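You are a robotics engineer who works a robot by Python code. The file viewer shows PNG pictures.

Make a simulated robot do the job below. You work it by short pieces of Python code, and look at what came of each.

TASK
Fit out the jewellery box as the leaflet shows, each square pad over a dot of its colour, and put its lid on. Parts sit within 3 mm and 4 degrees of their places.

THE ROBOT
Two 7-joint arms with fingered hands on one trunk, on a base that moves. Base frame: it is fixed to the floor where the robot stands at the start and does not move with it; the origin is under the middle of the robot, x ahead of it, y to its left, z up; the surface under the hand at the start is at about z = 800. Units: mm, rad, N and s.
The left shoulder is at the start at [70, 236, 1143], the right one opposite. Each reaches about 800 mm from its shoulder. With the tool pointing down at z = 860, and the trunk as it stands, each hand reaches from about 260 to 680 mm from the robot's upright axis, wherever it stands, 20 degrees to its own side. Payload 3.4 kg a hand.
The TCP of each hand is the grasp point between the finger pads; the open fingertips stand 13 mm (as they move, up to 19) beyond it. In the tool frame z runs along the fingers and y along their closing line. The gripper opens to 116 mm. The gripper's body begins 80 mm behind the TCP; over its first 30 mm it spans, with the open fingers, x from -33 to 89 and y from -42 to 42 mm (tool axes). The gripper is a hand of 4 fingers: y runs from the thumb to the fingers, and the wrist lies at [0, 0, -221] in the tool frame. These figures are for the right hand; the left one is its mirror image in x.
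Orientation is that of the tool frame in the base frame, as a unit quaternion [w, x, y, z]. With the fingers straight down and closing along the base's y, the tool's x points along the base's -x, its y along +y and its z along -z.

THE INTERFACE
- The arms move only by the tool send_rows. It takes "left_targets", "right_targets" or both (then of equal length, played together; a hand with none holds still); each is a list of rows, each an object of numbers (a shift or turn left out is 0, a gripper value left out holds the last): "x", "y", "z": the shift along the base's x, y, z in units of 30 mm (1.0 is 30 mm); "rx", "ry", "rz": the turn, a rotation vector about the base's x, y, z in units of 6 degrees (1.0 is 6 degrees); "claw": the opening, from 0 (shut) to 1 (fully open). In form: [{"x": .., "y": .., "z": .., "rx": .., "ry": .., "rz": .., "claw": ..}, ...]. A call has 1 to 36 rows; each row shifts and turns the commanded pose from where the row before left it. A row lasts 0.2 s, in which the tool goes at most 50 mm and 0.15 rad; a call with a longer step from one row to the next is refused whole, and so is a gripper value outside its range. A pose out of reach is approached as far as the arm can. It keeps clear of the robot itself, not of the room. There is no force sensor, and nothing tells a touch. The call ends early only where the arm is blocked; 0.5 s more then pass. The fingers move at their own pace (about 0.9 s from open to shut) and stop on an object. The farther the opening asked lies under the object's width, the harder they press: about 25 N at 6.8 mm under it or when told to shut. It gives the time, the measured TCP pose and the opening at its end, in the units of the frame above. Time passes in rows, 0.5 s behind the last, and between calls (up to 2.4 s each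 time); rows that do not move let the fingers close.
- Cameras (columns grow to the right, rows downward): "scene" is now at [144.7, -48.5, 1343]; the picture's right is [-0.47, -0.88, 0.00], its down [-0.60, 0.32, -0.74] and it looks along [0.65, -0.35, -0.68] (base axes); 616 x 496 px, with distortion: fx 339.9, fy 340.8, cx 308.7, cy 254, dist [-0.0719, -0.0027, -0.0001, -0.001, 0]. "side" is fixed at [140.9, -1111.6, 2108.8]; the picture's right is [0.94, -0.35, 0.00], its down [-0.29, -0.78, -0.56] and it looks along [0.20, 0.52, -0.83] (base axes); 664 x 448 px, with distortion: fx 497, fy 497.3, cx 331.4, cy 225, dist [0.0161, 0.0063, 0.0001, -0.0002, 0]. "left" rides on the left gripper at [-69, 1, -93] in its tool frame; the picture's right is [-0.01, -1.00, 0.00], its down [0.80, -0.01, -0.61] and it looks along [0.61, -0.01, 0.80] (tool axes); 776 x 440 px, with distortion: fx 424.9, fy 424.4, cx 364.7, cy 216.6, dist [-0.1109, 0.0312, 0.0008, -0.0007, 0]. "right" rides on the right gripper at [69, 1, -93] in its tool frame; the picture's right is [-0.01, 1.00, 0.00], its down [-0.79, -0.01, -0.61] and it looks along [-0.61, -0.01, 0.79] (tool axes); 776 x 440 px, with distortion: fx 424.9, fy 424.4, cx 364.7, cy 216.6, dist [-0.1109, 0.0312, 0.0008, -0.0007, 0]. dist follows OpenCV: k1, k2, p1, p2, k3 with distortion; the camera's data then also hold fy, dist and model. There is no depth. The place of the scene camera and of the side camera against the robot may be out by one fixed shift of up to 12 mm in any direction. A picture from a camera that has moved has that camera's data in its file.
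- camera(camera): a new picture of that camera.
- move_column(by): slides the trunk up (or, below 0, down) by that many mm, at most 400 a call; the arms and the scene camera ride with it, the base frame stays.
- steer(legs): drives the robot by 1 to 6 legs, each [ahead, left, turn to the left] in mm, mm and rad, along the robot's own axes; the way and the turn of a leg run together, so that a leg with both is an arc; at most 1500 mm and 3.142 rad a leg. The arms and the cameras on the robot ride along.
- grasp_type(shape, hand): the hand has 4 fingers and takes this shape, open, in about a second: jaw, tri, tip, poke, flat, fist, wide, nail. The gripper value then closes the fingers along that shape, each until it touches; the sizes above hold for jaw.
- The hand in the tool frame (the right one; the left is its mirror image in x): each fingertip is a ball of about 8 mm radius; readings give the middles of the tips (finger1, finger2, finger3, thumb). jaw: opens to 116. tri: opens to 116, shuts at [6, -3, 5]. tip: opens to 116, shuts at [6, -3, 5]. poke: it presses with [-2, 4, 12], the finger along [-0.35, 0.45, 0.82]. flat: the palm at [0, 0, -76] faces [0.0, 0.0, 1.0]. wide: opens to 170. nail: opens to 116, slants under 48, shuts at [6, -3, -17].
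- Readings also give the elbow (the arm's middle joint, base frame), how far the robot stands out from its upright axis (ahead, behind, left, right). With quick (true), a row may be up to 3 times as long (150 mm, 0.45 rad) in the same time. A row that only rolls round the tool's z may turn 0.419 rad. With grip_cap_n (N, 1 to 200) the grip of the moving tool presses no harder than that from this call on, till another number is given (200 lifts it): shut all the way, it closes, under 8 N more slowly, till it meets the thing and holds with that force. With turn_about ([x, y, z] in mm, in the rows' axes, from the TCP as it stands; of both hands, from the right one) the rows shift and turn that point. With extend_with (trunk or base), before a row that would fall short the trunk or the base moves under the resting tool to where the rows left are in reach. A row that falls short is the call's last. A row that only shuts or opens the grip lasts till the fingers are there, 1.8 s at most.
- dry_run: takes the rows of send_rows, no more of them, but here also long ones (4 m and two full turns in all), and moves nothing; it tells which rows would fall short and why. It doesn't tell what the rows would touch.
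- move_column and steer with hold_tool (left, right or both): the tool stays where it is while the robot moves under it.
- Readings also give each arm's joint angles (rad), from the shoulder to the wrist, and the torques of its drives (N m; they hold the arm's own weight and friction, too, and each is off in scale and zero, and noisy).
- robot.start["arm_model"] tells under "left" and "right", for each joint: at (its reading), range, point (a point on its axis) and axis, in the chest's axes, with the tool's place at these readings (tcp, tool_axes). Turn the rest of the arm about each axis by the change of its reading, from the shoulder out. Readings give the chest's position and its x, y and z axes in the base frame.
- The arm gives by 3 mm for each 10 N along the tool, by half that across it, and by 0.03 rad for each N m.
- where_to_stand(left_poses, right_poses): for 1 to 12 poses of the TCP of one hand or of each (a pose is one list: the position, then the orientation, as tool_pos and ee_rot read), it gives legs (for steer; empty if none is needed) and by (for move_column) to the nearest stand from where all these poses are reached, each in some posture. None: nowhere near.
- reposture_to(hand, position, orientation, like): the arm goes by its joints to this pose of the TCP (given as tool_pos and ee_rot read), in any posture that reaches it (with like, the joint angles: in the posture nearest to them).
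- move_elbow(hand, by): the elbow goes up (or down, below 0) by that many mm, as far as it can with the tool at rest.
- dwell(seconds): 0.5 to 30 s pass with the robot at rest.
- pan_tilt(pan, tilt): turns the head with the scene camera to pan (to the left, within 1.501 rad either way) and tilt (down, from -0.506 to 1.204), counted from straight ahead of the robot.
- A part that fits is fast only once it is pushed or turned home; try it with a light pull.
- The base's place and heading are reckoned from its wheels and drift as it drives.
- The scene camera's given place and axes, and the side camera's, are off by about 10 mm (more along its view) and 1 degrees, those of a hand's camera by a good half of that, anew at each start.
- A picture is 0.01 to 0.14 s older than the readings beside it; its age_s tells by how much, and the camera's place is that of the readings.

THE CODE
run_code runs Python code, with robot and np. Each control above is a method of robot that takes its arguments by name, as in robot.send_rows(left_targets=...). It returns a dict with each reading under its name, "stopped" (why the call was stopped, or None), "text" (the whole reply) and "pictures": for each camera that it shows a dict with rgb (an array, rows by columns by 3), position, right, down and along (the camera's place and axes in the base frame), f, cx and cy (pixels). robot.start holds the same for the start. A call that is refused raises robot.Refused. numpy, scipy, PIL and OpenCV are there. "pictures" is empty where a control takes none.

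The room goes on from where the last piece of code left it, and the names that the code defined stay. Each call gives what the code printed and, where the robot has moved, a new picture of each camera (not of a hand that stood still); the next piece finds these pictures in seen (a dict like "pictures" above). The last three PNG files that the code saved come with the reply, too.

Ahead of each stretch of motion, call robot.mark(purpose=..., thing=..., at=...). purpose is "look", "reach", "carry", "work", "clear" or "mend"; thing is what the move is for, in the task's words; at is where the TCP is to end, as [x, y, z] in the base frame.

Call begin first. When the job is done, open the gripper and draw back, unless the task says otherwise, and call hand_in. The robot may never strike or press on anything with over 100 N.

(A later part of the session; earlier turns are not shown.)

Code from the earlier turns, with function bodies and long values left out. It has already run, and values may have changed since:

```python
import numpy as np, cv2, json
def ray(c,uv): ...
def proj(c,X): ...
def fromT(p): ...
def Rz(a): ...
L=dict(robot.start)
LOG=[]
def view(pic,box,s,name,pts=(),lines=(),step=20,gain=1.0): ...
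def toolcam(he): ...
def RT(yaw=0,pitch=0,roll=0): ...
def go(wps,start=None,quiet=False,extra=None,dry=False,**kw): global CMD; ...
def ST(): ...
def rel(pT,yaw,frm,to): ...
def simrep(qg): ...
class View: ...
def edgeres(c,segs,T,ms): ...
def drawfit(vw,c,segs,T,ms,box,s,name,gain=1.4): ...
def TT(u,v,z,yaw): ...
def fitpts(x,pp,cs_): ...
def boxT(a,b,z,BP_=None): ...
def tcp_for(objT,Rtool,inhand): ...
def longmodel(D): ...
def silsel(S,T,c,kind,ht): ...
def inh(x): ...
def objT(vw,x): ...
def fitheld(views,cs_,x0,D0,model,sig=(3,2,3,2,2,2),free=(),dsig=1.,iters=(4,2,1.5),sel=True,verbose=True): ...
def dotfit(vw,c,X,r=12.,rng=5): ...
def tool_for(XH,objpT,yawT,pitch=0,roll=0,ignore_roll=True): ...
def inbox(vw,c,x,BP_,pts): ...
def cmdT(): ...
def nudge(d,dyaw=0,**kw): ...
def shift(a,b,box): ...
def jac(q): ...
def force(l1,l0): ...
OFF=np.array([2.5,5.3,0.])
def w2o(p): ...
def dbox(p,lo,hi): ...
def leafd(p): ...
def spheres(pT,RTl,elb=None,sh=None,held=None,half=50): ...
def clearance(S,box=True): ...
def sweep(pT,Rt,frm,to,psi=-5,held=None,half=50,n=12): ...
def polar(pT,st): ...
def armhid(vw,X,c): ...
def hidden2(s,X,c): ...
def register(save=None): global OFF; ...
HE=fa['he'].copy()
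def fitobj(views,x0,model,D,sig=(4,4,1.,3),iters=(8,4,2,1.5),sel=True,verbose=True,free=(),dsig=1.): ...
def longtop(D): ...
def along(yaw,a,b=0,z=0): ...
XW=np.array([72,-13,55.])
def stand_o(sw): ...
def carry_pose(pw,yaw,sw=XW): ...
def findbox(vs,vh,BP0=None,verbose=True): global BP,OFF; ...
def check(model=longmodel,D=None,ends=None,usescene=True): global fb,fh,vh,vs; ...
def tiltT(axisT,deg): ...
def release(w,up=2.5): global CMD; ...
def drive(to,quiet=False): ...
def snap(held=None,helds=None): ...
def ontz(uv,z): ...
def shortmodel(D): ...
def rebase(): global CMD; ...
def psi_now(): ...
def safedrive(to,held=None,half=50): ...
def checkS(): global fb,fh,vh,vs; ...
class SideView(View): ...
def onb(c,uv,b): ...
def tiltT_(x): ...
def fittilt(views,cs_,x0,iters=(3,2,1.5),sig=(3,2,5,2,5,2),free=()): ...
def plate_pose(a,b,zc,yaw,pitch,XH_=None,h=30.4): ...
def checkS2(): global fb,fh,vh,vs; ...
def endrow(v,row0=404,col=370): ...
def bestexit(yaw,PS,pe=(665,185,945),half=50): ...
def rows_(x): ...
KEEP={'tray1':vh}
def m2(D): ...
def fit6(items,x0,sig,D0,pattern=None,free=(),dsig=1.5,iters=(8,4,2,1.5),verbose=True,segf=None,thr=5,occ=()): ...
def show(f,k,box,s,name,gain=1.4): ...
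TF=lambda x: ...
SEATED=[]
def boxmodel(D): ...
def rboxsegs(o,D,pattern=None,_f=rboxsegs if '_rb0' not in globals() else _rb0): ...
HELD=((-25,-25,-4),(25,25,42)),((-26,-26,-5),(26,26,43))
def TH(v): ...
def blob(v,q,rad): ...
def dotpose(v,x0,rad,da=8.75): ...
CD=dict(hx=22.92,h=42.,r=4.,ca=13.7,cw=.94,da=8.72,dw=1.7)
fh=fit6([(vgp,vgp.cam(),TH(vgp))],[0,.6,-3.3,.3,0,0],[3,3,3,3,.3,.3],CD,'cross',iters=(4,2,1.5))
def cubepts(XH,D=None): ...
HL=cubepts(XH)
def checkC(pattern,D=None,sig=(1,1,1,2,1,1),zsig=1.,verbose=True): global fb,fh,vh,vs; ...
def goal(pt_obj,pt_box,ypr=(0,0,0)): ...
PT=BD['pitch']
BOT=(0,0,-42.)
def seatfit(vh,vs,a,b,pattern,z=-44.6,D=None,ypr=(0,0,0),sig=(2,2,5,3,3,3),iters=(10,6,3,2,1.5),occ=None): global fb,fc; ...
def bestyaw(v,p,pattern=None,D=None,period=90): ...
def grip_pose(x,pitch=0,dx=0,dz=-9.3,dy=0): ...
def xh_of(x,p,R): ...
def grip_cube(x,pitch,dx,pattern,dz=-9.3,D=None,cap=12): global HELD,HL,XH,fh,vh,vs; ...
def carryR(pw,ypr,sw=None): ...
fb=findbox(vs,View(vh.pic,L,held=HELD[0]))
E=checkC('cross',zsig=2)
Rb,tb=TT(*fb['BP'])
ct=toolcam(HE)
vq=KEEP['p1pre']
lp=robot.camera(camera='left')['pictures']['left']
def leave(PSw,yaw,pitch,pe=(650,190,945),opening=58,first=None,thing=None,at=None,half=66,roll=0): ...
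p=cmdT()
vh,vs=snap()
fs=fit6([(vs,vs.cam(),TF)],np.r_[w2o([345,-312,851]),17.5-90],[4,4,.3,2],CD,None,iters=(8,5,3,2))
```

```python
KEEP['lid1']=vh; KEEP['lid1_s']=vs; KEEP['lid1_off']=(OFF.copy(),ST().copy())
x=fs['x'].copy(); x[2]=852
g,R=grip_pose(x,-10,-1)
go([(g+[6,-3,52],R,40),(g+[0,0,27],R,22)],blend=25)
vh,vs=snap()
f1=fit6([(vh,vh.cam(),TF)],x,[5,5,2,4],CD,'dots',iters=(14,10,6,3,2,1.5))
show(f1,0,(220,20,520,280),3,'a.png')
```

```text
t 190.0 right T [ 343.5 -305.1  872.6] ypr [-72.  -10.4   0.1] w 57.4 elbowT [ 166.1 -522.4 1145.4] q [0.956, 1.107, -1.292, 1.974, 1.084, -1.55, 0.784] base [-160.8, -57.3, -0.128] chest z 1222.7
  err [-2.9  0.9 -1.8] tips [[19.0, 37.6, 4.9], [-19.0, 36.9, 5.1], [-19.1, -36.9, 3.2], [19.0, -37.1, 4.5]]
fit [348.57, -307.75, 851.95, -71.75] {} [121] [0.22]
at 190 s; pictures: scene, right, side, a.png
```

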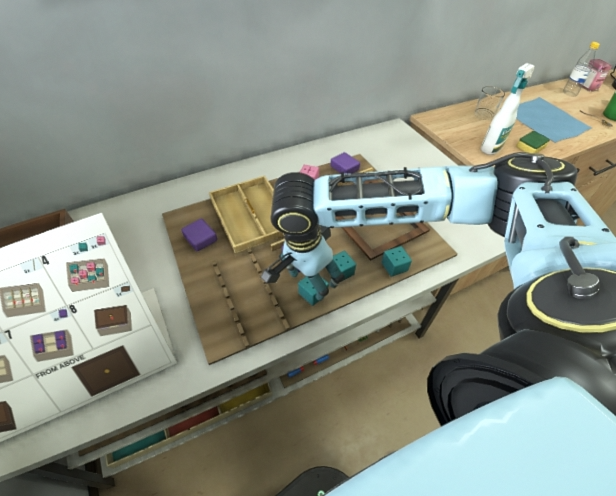

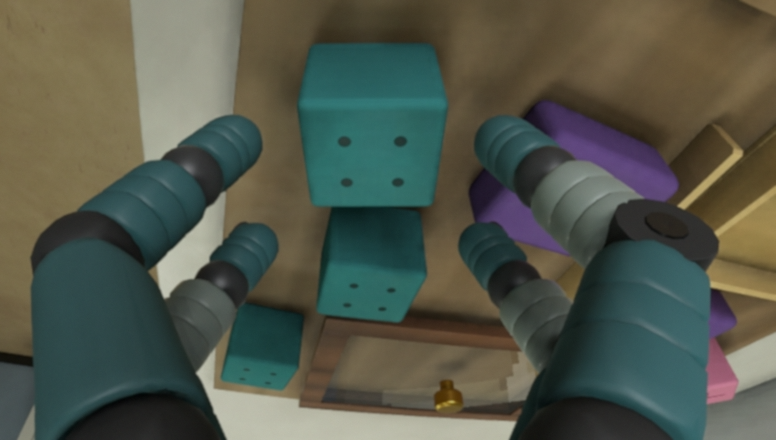

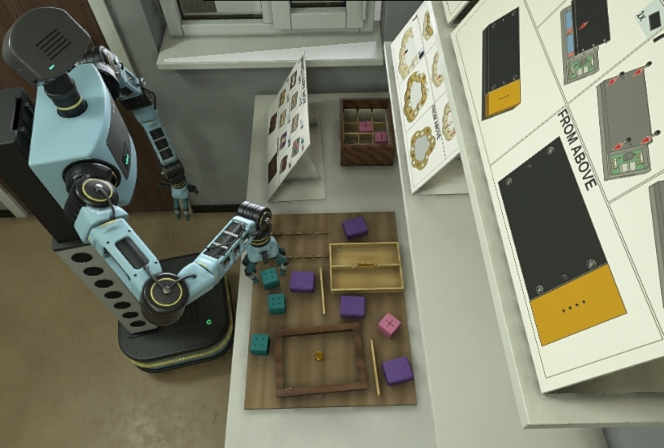

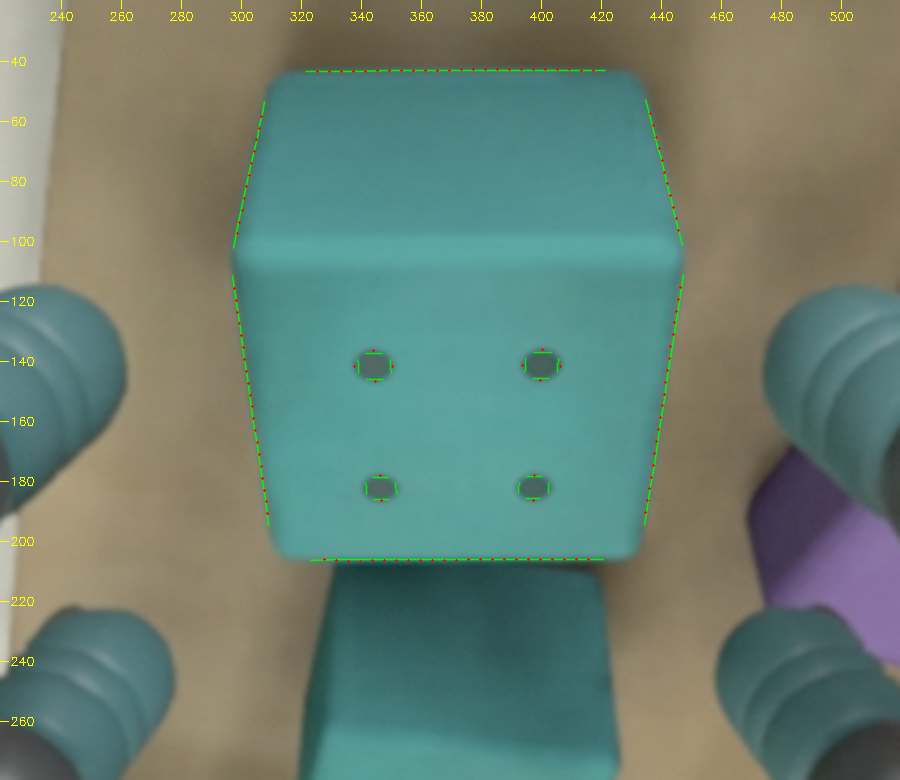

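```python
CD['dw']=2.0; KEEP['t1pre']=vh
grip_cube(f1['x'],-10,-1,'dots',dz=-8.7)
def to_box(pw,ypr,at,thing,pattern,D=None,half=62,lift=(22,62),wmin=39,wmax=44,check=True):
    global vh,vs,fb,E
    pc,Rc=carryR(pw,ypr)
    d=sweep(pc,Rc,ST(),stand_o(XW),psi=psi_now(),held=HL,half=half,n=25); print(pc,d,polar(pc,ST()))
    assert d['leaf']>=26 and d['box']>=12 and wmin<L['right_grip_width']<wmax
    robot.mark(purpose='carry',thing=thing,at=[float(q) for q in fromT(w2o(at))])
    p=cmdT(); dd=(pc-p)*.06; dd[2]=0
    go([(p+[0,0,lift[0]],None,16),(p+dd+[0,0,lift[1]],None,30),(pc,Rc,42)],blend=30,w=.14)
    safedrive(stand_o(XW),held=HL,half=half)
    vh,vs=snap(*HELD); fb=findbox(vs,View(vh.pic,L,held=HELD[0]))
    if check: E=checkC(pattern,D,zsig=2)
to_box((655,170,952),(-90.7,-10,0),[651.5,165,866],'teal square pad','dots')
```

```text
t 192.6 right T [ 346.1 -305.4  844.4] ypr [-72.1 -10.3   0.1] w 41.5 elbowT [ 167.  -514.  1133.8] q [0.918, 1.075, -1.314, 1.918, 1.04, -1.496, 0.778] base [-160.8, -57.3, -0.128] chest z 1222.7
  err [-1.6  0.7 -3.6] tips [[19.4, 28.4, 4.6], [-19.2, 28.4, 5.2], [-19.2, -27.6, 4.2], [19.0, -27.1, 3.9]]
expected [-2.5, 0.4, -3.59, -0.0, 10.0, -0.0]
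fit [-2.99, 0.24, -4.07, -0.48, 10.26, 0.2] {} [104] [0.14]
[ 425.3 -363.2  952. ] {'leaf': 94, 'wall': 135, 'shelf': 63, 'box': 14, 'lowshelf': 38, 'sill': 102} (439, -18)
t 195.6 right T [ 421.6 -364.1  948.5] ypr [-132.6  -10.6    0.3] w 41.5 elbowT [ 193.3 -497.  1160. ] q [1.117, 1.014, -1.115, 1.511, 1.299, -1.799, 1.408] base [-160.8, -57.3, -0.128] chest z 1222.1
  err [-3.6 -0.8 -3.5] tips [[19.4, 28.4, 4.6], [-19.2, 28.4, 5.2], [-19.2, -27.6, 4.2], [19.1, -26.8, 4.2]]
sweep {'leaf': 83, 'wall': 135, 'shelf': 63, 'box': 14, 'lowshelf': 38, 'sill': 102}
t 198.3 right T [646.1 180.  949.3] ypr [-89.6 -10.3  -0.1] w 41.3 elbowT [ 567.7  -79.1 1161.4] q [1.115, 1.016, -1.114, 1.511, 1.304, -1.794, 1.405] base [56.0, -37.4, 0.621] chest z 1222.9
stand [ 65.5 -15.5  56. ]
  err [ 0.8  2.6 -2.7]
box [[648.63, 263.8, 898.14, 0.15]] {} n [108, 235] mad [0.15, 0.17]
box [[648.64, 263.81, 900.83, 0.15]] {} n [100, 235] mad [0.14, 0.16]
fit [-3.05, 0.54, -3.96, -0.76, 10.36, -0.36] {} [100] [0.12]
top [-2.23, -86.09, 55.61] bottom [-2.45, -86.08, 13.61] ypr [-90.53, 0.02, -0.3] tq [7.67, 3.28, 5.43, 1.1, 0.01, -0.15, 0.05]
at 198 s; pictures: scene, right, left, side
```

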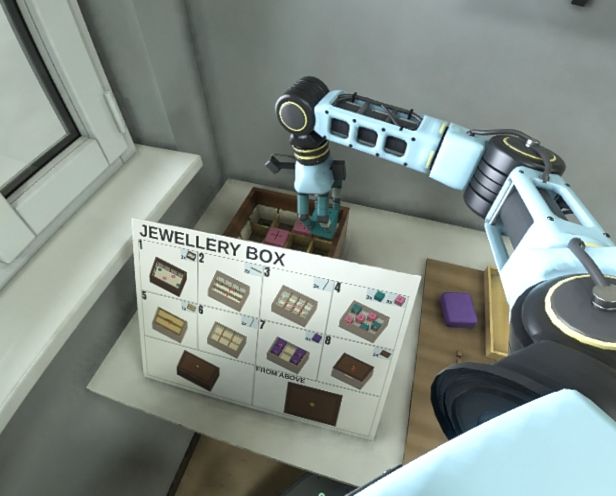

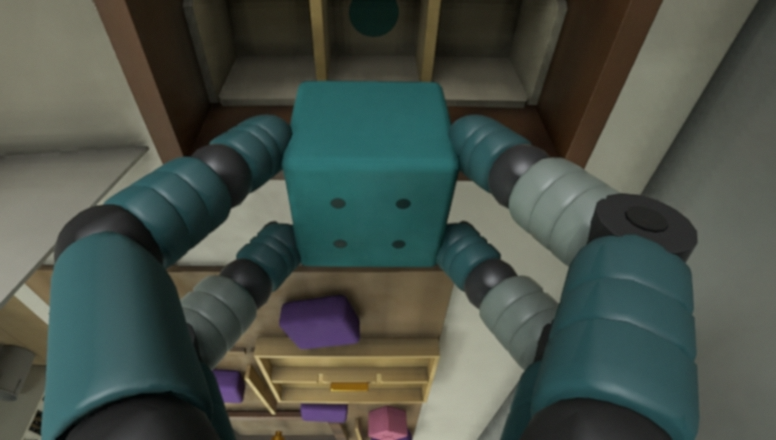

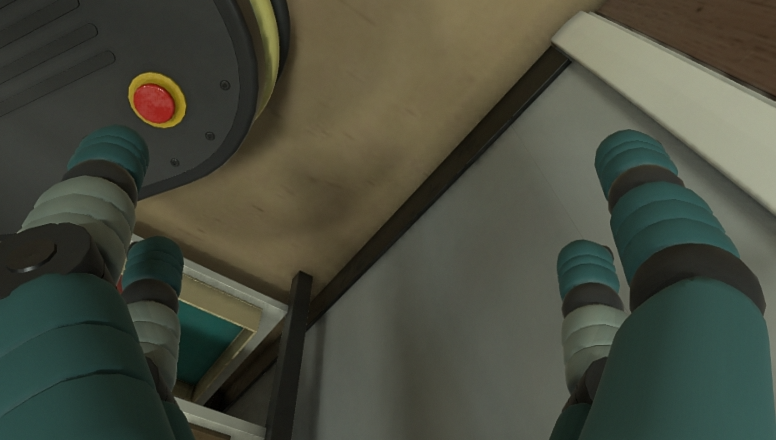

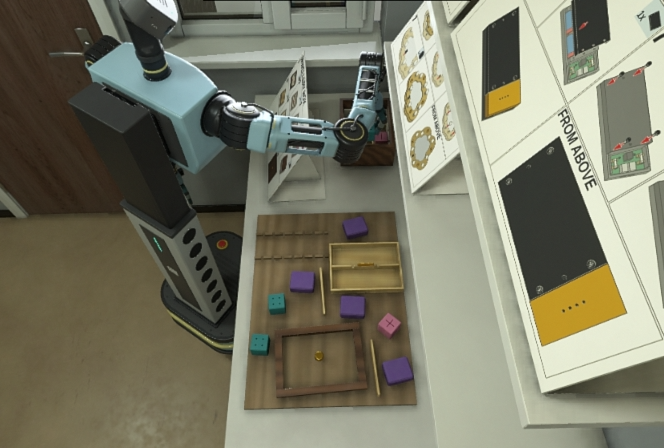

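```python
XH=fh['x'].copy(); BP=fb['BP'].copy(); cb=-1.5*PT
p0,R=goal(BOT,(-.5,cb+4,6),(-90,0,0)); p1,R=goal(BOT,(0,cb+4,-15),(-90,0,0)); p2,R=goal(BOT,(0,cb+2,-50),(-90,0,0))
go([(p0,R,12),(p1,R,16),(p2,R,13)],blend=5)
E=checkC('dots',zsig=2)
```

```text
t 200.1 right T [647.7 188.4 885.5] ypr [-89.1 -10.2   0.4] w 41.3 elbowT [ 563.7  -65.  1138.7] q [1.026, 0.942, -1.15, 1.408, 1.229, -1.66, 1.375] base [56.0, -37.4, 0.621] chest z 1222.9
  err [-0.6 -1.5 -2.9] tips [[19.4, 28.4, 4.6], [-19.2, 28.4, 5.2], [-19.2, -27.6, 4.2], [19.1, -26.8, 4.2]]
box [[648.89, 260.45, 900.9, 0.47]] {} n [82, 289] mad [0.13, 0.21]
fit [-2.93, 0.56, -4.41, -0.7, 10.19, -0.29] {} [100] [0.15]
top [-0.63, -72.7, -7.65] bottom [-0.49, -72.72, -49.65] ypr [-90.26, -0.03, 0.19] tq [7.58, 3.36, 5.22, 0.96, -0.07, -0.07, -0.03]
at 200 s; pictures: scene, right, side
```

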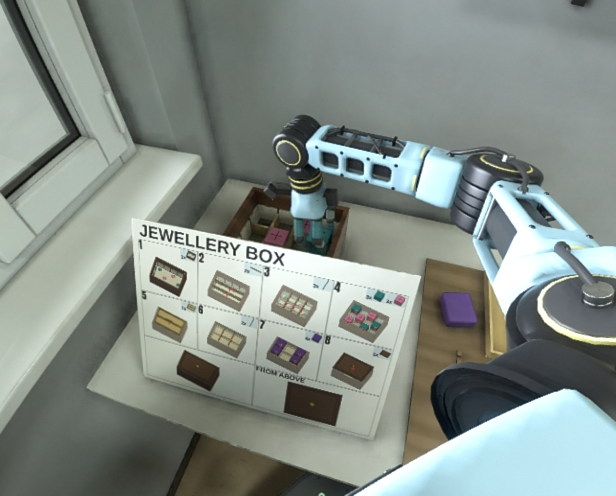

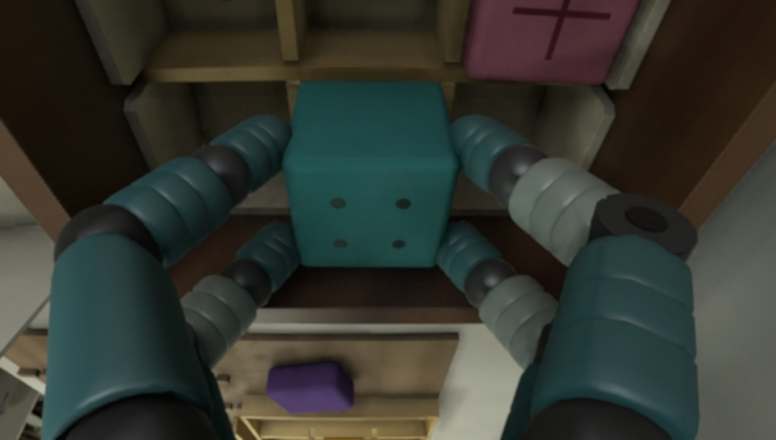

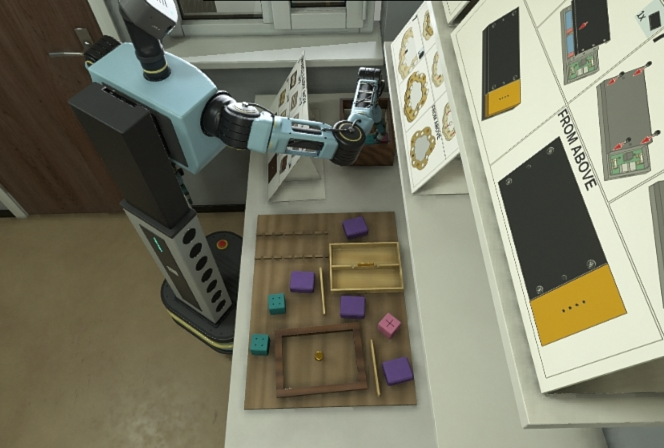

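```python
BP=fb['BP'].copy(); E=checkC('dots',zsig=2)
drawfit(vh,fb['cams'][1],fb['S'],TT(*fb['BP']),fb['MS'][1],(0,0,776,340),2,'a.png',2.0); print(fb['nz'].round(4))
```

```text
box [[648.9, 260.45, 900.9, 0.46]] {} n [82, 290] mad [0.14, 0.21]
fit [-2.94, 0.57, -4.4, -0.73, 10.18, -0.33] {} [101] [0.16]
top [-0.63, -72.7, -7.66] bottom [-0.51, -72.73, -49.66] ypr [-90.28, -0.04, 0.15] tq [7.58, 3.36, 5.22, 0.96, -0.07, -0.07, -0.03]
[[-0.4 -1.3 -0.7  0.  -0.  -0. ]
 [-0.  -0.   0.  -0.  -0.  -0. ]]
at 200 s; pictures: a.png
```

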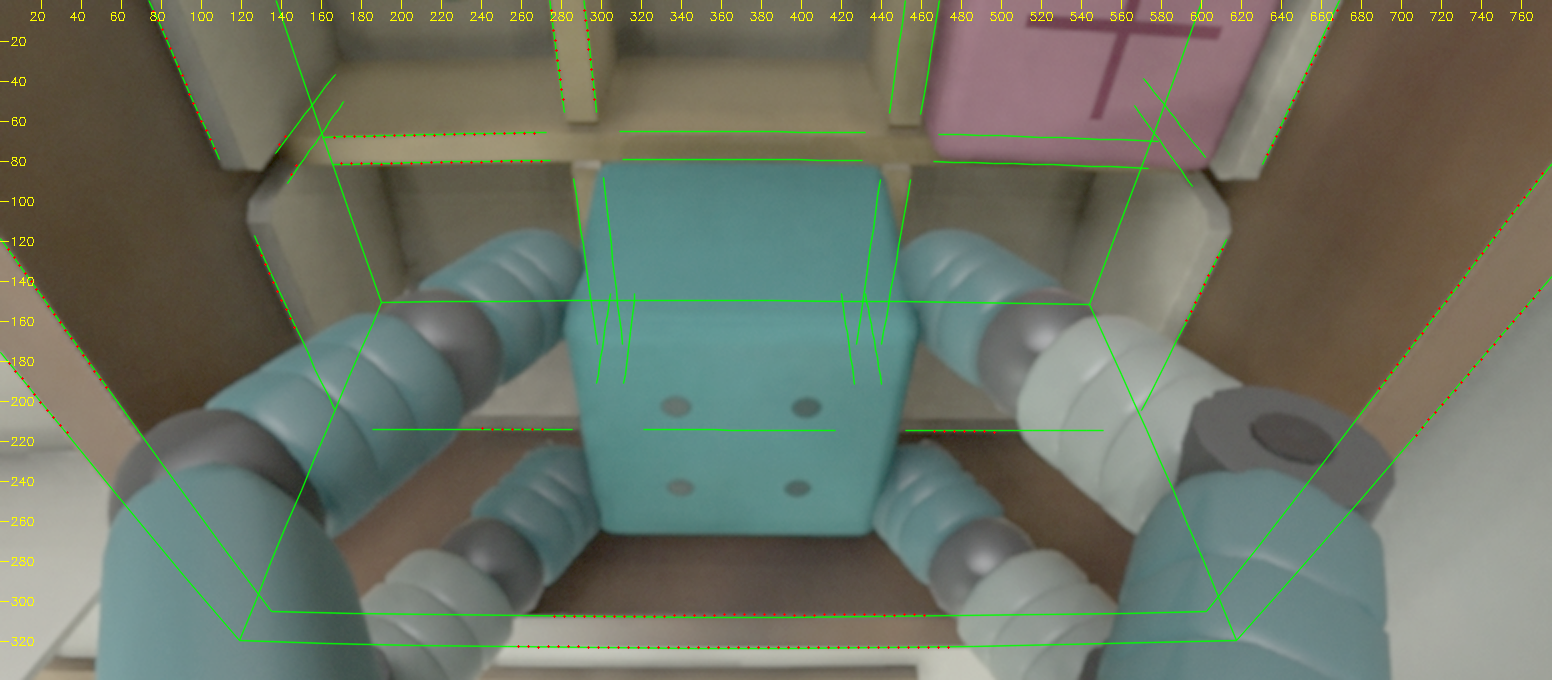

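```python
p1,R=goal(BOT,(0,cb+.1,-52),(-90,0,0)); p2,R=goal(BOT,(0,cb+.1,-67.3),(-90,0,0))
go([(p1,R,5),(p2,R,7)],blend=1)
E=checkC('dots',zsig=2); print(force(LOG[-1],LOG[-2]))
```

```text
t 201.5 right T [648.9 183.9 868.9] ypr [-88.5 -10.4  -0.2] w 41.3 elbowT [ 558.1  -65.8 1132. ] q [0.995, 0.942, -1.155, 1.388, 1.222, -1.625, 1.353] base [56.0, -37.4, 0.621] chest z 1222.9
  err [-0.  -0.5 -1.8] tips [[19.4, 28.4, 4.6], [-19.2, 28.4, 5.2], [-19.2, -27.6, 4.2], [19.1, -26.8, 4.2]]
box [[648.56, 260.36, 900.27, 0.39]] {} n [88, 290] mad [0.14, 0.22]
fit [-1.9, 0.96, -5.87, -0.98, 11.2, -0.23] {} [88] [0.12]
top [0.85, -76.75, -23.41] bottom [0.66, -76.14, -65.4] ypr [-89.9, 0.83, -0.27] tq [7.49, 2.88, 5.04, 1.17, -0.06, -0.07, 0.01]
(array([ 0.7, -0.8,  0.3]), [0.2, 0.16, 0.01])
at 201 s; pictures: scene, right, side
```

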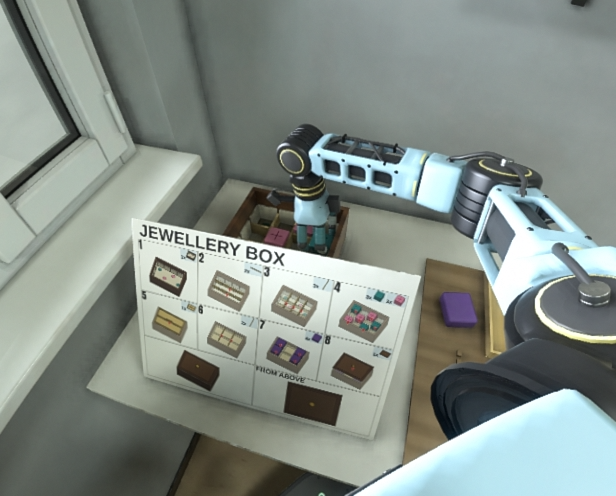

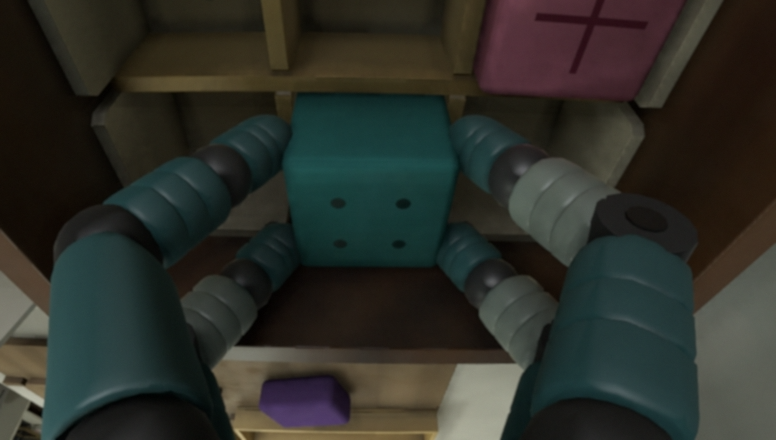

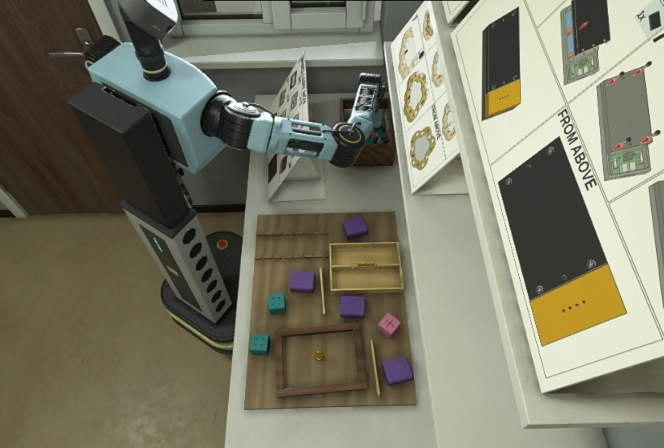

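```python
p=cmdT(); robot.mark(purpose='clear',thing='teal square pad',at=[float(q) for q in fromT(p+[0,6,80])])
release(51,0)
vh,vs=snap(); SEATED.append((0,cb)); print(L['right_fingertips'],L['right_joint torques'])
fc=seatfit(vh,vs,0,cb,'dots',z=-45.4,ypr=(-90,0,0)); show(fc,0,(200,40,560,340),3,'a.png',1.6)
vq=KEEP['board_s']; o_,s_=KEEP['board_off']; cc=np.array([s_[0],s_[1],0])
def o2w(p,o_,s_):
    cc=np.array([s_[0],s_[1],0]); return Rz(np.radians(-o_[2]))@(np.array(p,float)-cc)+cc-[o_[0],o_[1],0]
f=bestyaw(vq,[682,-458,851]); print(o2w(f['x'][:3],o_,s_),f['x'][3]-o_[2]); show(f,0,(400,190,470,250),10,'b.png')
```

```text
width 50.5
[[18.2, 33.3, 4.4], [-19.3, 33.2, 4.9], [-18.8, -32.8, 3.8], [19.3, -33.0, 5.1]] [7.74, 3.17, 5.05, 1.16, -0.03, -0.14, 0.0]
box [[648.63, 260.21, 900.11, 0.33]] {} n [88, 307] mad [0.13, 0.24]
fit [-0.82, -78.2, -45.22, -90.17, -0.84, -0.04] {} [76] [0.13]
[(19, [682.1, -462.0, 851.0, 48.0]), (14, [682.4, -460.6, 851.0, 39.6]), (13, [683.1, -460.8, 851.0, 52.8])]
[ 677.  -469.9  851. ] 47.056353766502816
at 203 s; pictures: scene, right, side, a.png, b.png
```

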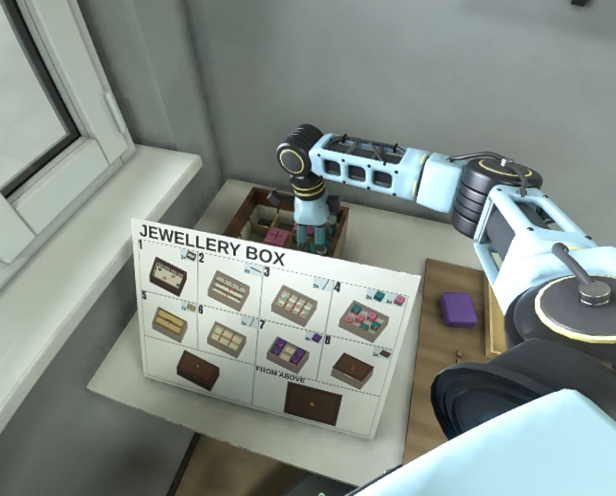

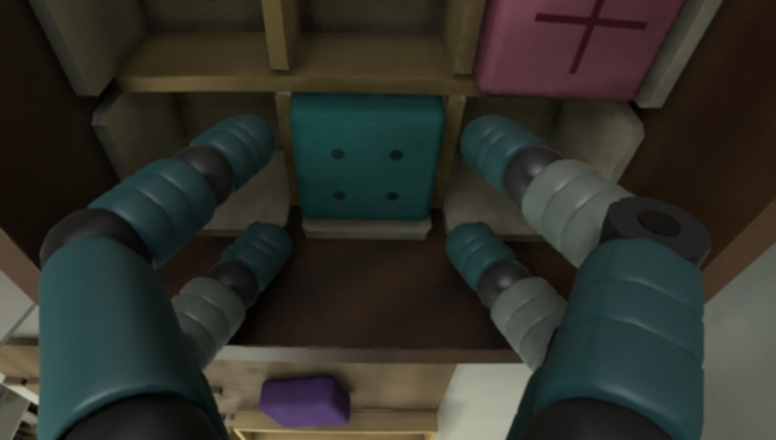

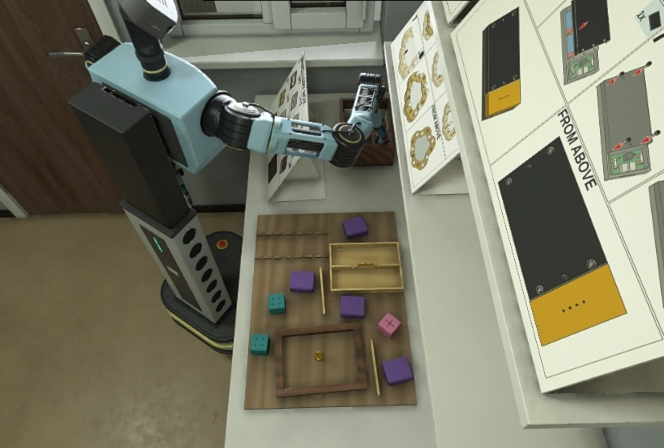

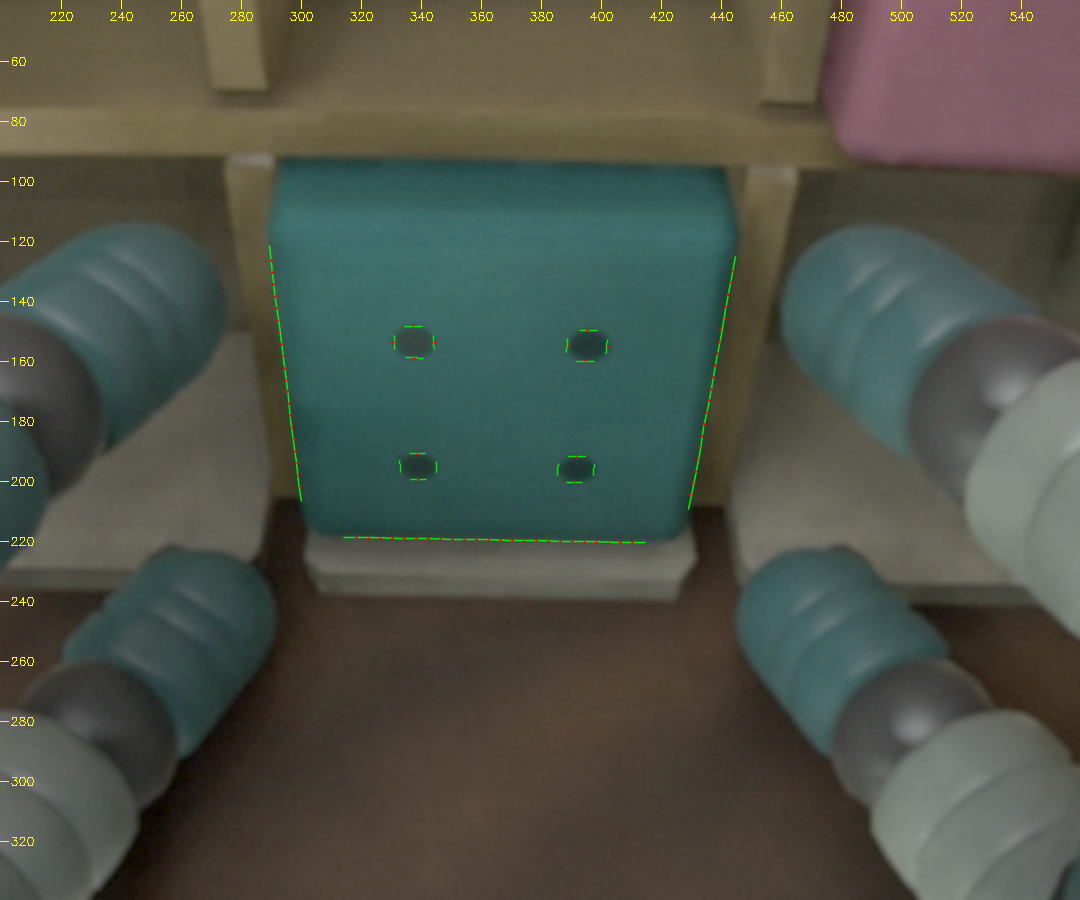

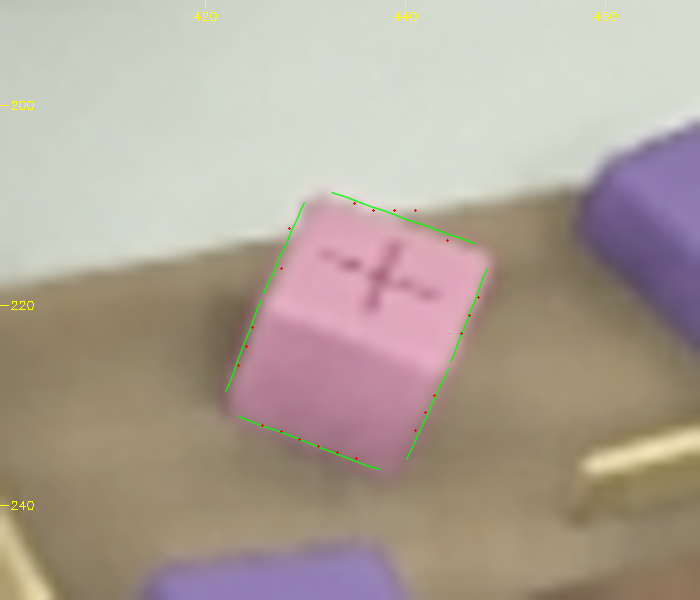

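```python
BP=fb['BP'].copy(); p=cmdT()
vs=leave([-115,-110,8],-85,10,pe=(640,185,945),thing='teal square pad',at=[369,-392,847],first=[(p+[0,1,18],None,14),(p+[0,6,56],None,32)])
vh,vs=snap(); KEEP['lid2']=vh
fs=fit6([(vs,vs.cam(),TF)],np.r_[w2o([370,-392,851]),5-90],[4,4,.3,2],CD,None,iters=(8,5,3,2))
print(w2o([370,-392,851]))
```

```text
plan {'leaf': 89, 'wall': 122, 'shelf': 69, 'box': 29, 'lowshelf': 45, 'sill': 106} [ 423.  -381.5  945. ] (389, -17)
t 205.5 right T [640.  184.7 942.5] ypr [-38.    9.7  -0.3] w 57.7 elbowT [ 569.1 -130.  1163.5] q [0.991, 1.187, -1.028, 1.595, 1.52, -1.506, 0.417] base [56.0, -37.4, 0.621] chest z 1222.8
  err [-0.  -0.3 -2.5] tips [[18.3, 36.4, 4.3], [-19.5, 37.1, 4.9], [-18.6, -36.0, 3.6], [18.6, -37.3, 5.1]]
sweep {'leaf': 89, 'wall': 122, 'shelf': 69, 'box': 29, 'lowshelf': 45, 'sill': 106}
t 208.2 right T [ 421.2 -377.3  941.2] ypr [-84.8   9.8  -0.3] w 57.7 elbowT [ 146.3 -538.9 1167. ] q [0.993, 1.185, -1.028, 1.592, 1.518, -1.508, 0.417] base [-140.8, -45.8, -0.19] chest z 1222.8
stand [-116.   -92.     9.5]
  err [-3.8 -7.  -3.8]
OFF [-3.74, 0.53, 0.79, 1.99] 282 mad 0.16
fit [371.84, -385.51, 851.0, -84.85] {} [27] [0.09]
[ 370.3 -384.8  851. ]
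at 208 s; pictures: scene, right, left, side
```

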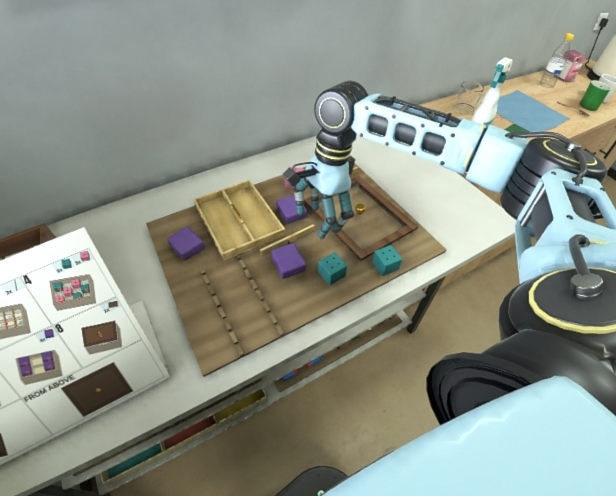

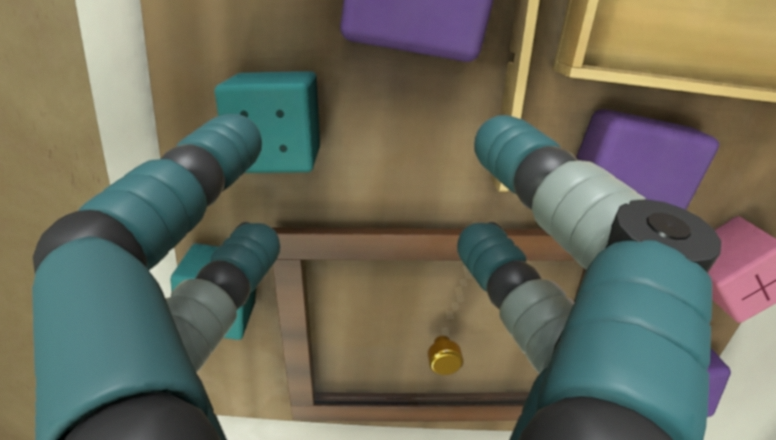

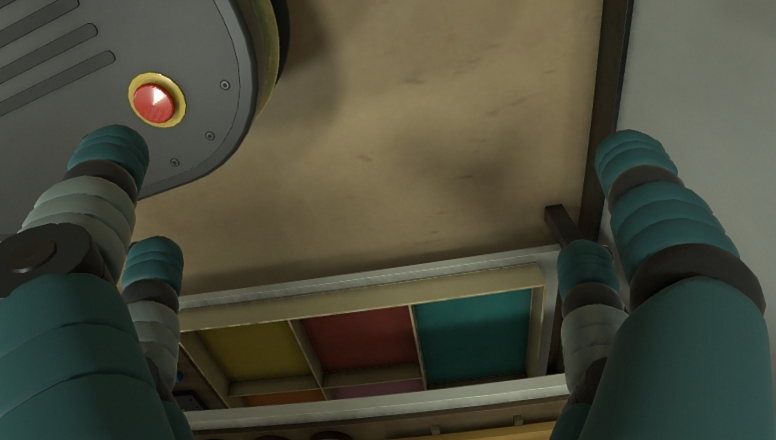

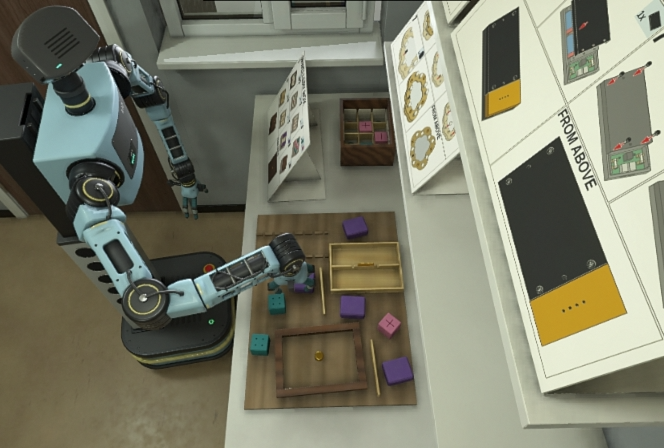

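```python
KEEP['lid2_s']=vs; KEEP['lid2_off']=(OFF.copy(),ST().copy()); print(psi_now())
x=fs['x'].copy(); x[2]=852; x[0]+=1
g,R=grip_pose(x,10,1)
go([(g+[4,0,52],R,40),(g+[0,0,27],R,22)],blend=25)
vh,vs=snap()
f1=fit6([(vh,vh.cam(),TF)],x,[5,5,2,4],CD,'dots',iters=(14,10,6,3,2,1.5))
show(f1,0,(220,20,520,300),3,'a.png')
```

```text
-9.0
t 209.5 right T [ 372.3 -385.5  871.6] ypr [-84.5   9.9  -0.2] w 57.6 elbowT [ 109.7 -559.5 1165.8] q [0.799, 1.309, -1.082, 1.735, 1.501, -1.271, 0.436] base [-140.7, -45.8, -0.19] chest z 1223.3
  err [-0.7  1.8 -2.8] tips [[18.3, 36.4, 4.3], [-19.5, 37.1, 4.9], [-18.6, -36.0, 3.6], [18.6, -37.3, 5.1]]
fit [371.21, -387.28, 852.03, -84.13] {} [115] [0.14]
at 209 s; pictures: scene, right, side, a.png
```

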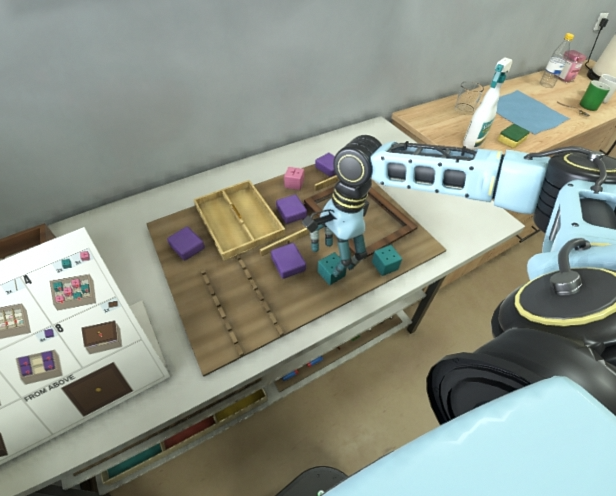

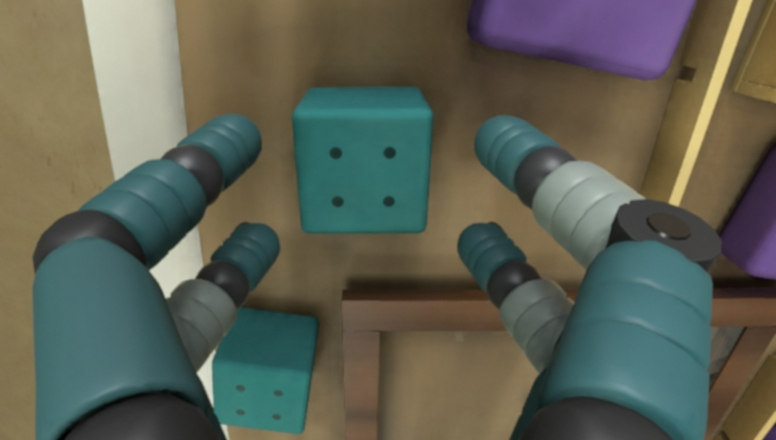

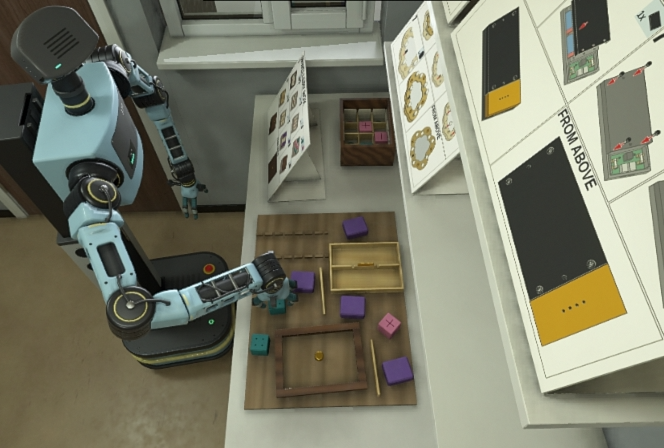

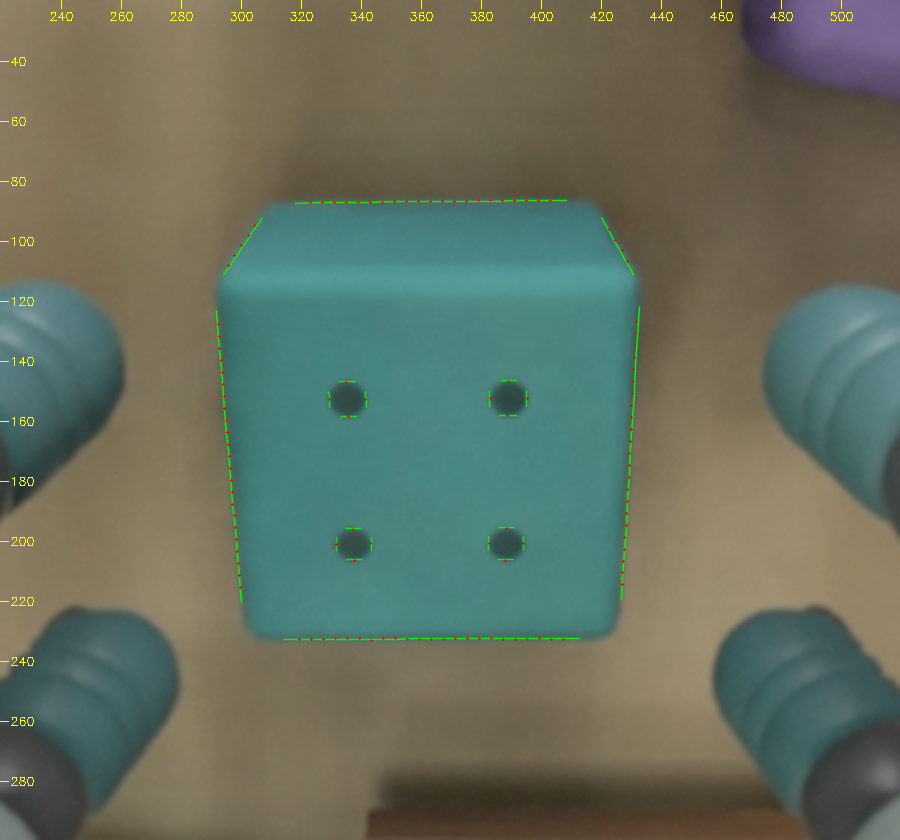

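```python
KEEP['t2pre']=vh
grip_cube(f1['x'],10,1,'dots',dz=-8.7)
for pw in [(610,205,952),(620,210,952),(630,205,952)]:
    pc,Rc=carryR(pw,(-.7,10,0)); d=sweep(pc,Rc,ST(),stand_o(XW),psi=psi_now(),held=HL,half=62,n=25); print(pw,d)
    if d['leaf']>=32: break
to_box(pw,(-.7,10,0),[600,216.5,866],'teal square pad','dots')
```

```text
t 212.0 right T [ 369.5 -388.3  846.3] ypr [-84.3   9.7  -0.4] w 40.3 elbowT [ 113.6 -556.2 1158. ] q [0.759, 1.281, -1.101, 1.689, 1.48, -1.218, 0.403] base [-140.7, -45.8, -0.19] chest z 1223.3
  err [-1.5  0.8 -1.8] tips [[19.0, 29.3, 5.2], [-18.9, 29.2, 3.1], [-18.6, -28.2, 5.1], [19.0, -27.6, 4.1]]
expected [2.5, 0.4, -3.59, -0.0, -10.0, 0.0]
fit [3.25, 0.72, -3.74, 0.1, -9.48, 0.24] {} [114] [0.1]
(610, 205, 952) {'leaf': 36, 'wall': 145, 'shelf': 39, 'box': 14, 'lowshelf': 38, 'sill': 89}
[ 416.7 -322.8  952. ] {'leaf': 36, 'wall': 145, 'shelf': 39, 'box': 14, 'lowshelf': 38, 'sill': 89} (428, -11)
t 214.3 right T [ 415.6 -323.2  951. ] ypr [-46.1   9.8  -0.3] w 40.3 elbowT [ 178.1 -507.9 1154. ] q [1.07, 1.007, -1.059, 1.552, 1.477, -1.667, -0.119] base [-140.7, -45.8, -0.19] chest z 1224.1
  err [-1.1 -0.4 -1. ] tips [[19.0, 29.3, 5.2], [-18.9, 29.2, 3.1], [-18.6, -28.2, 5.1], [19.0, -27.6, 4.1]]
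sweep {'leaf': 36, 'wall': 145, 'shelf': 63, 'box': 14, 'lowshelf': 38, 'sill': 89}
t 216.6 right T [606.4 208.4 950.1] ypr [-0.7  9.8 -0.4] w 40.3 elbowT [ 572.   -91.2 1155.7] q [1.068, 1.011, -1.058, 1.559, 1.478, -1.667, -0.115] base [60.4, -38.3, 0.603] chest z 1223.3
stand [ 70.  -14.8  54.9]
  err [-1.8  5.8 -1.9]
box [[650.58, 258.18, 897.82, -0.23]] {} n [88, 609] mad [0.12, 0.2]
box [[650.57, 258.17, 899.62, -0.23]] {} n [87, 602] mad [0.13, 0.2]
fit [3.15, 0.77, -3.94, -0.03, -9.63, 0.35] {} [109] [0.1]
top [-46.42, -49.1, 56.79] bottom [-46.52, -49.16, 14.79] ypr [-0.36, 0.12, -0.09] tq [7.27, 3.64, 5.37, 0.91, 0.07, -0.09, 0.01]
at 217 s; pictures: scene, right, left, side
```

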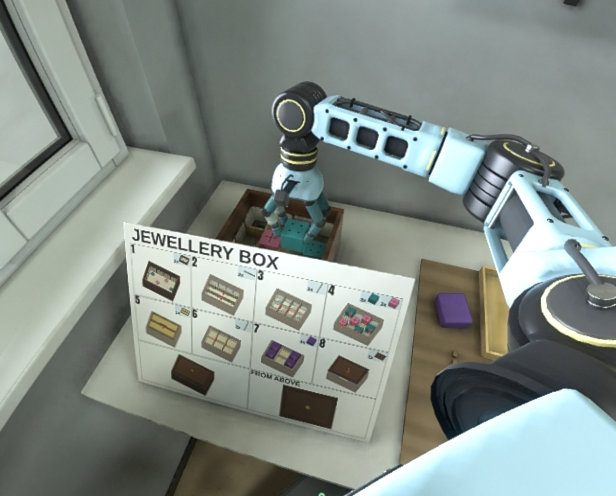

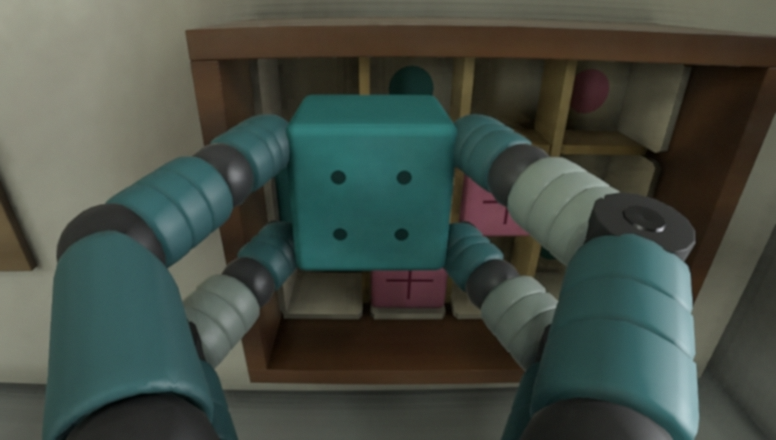

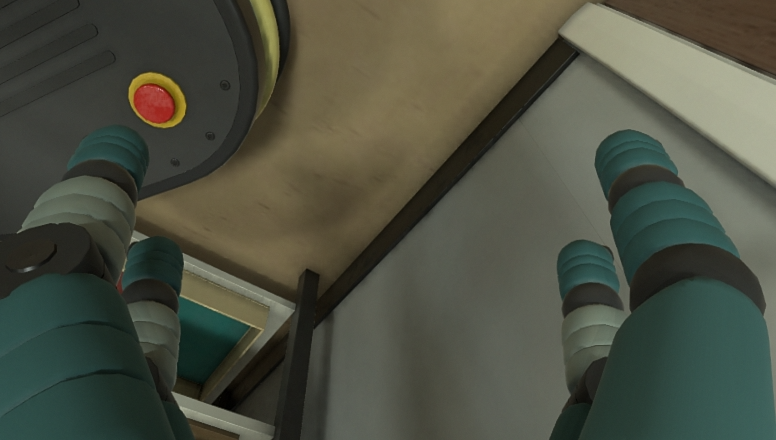

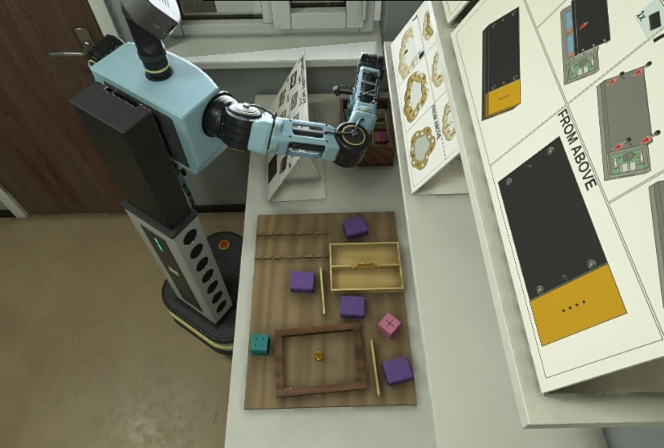

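```python
XH=fh['x'].copy(); BP=fb['BP'].copy()
p1,R=goal(BOT,(-48,-PT/2-1,-8),(0,0,0)); p2,R=goal(BOT,(-50,-PT/2,-50),(0,0,0))
go([(p1,R,20),(p2,R,13)],blend=12)
E=checkC('dots',zsig=2)
drawfit(vh,fb['cams'][1],fb['S'],TT(*fb['BP']),fb['MS'][1],(0,0,776,440),2,'a.png',2.0);
```

```text
t 218.4 right T [602.3 229.8 885.1] ypr [-0.2  9.5 -0.2] w 40.3 elbowT [ 563.1  -66.4 1134. ] q [0.998, 0.888, -1.105, 1.415, 1.388, -1.548, -0.164] base [60.4, -38.3, 0.603] chest z 1223.9
  err [-0.6 -1.7 -2.1] tips [[19.0, 29.3, 5.2], [-18.9, 29.2, 3.1], [-19.0, -26.8, 4.8], [19.0, -27.6, 4.1]]
box [[650.56, 259.56, 899.71, -0.25]] {} n [91, 614] mad [0.15, 0.37]
fit [3.04, 0.84, -3.94, -0.04, -9.68, 0.39] {} [87] [0.1]
top [-49.89, -27.42, -8.12] bottom [-49.75, -27.32, -50.12] ypr [0.11, -0.19, 0.13] tq [7.75, 3.16, 5.15, 1.19, 0.07, 0.03, -0.03]
at 218 s; pictures: scene, right, side, a.png
```

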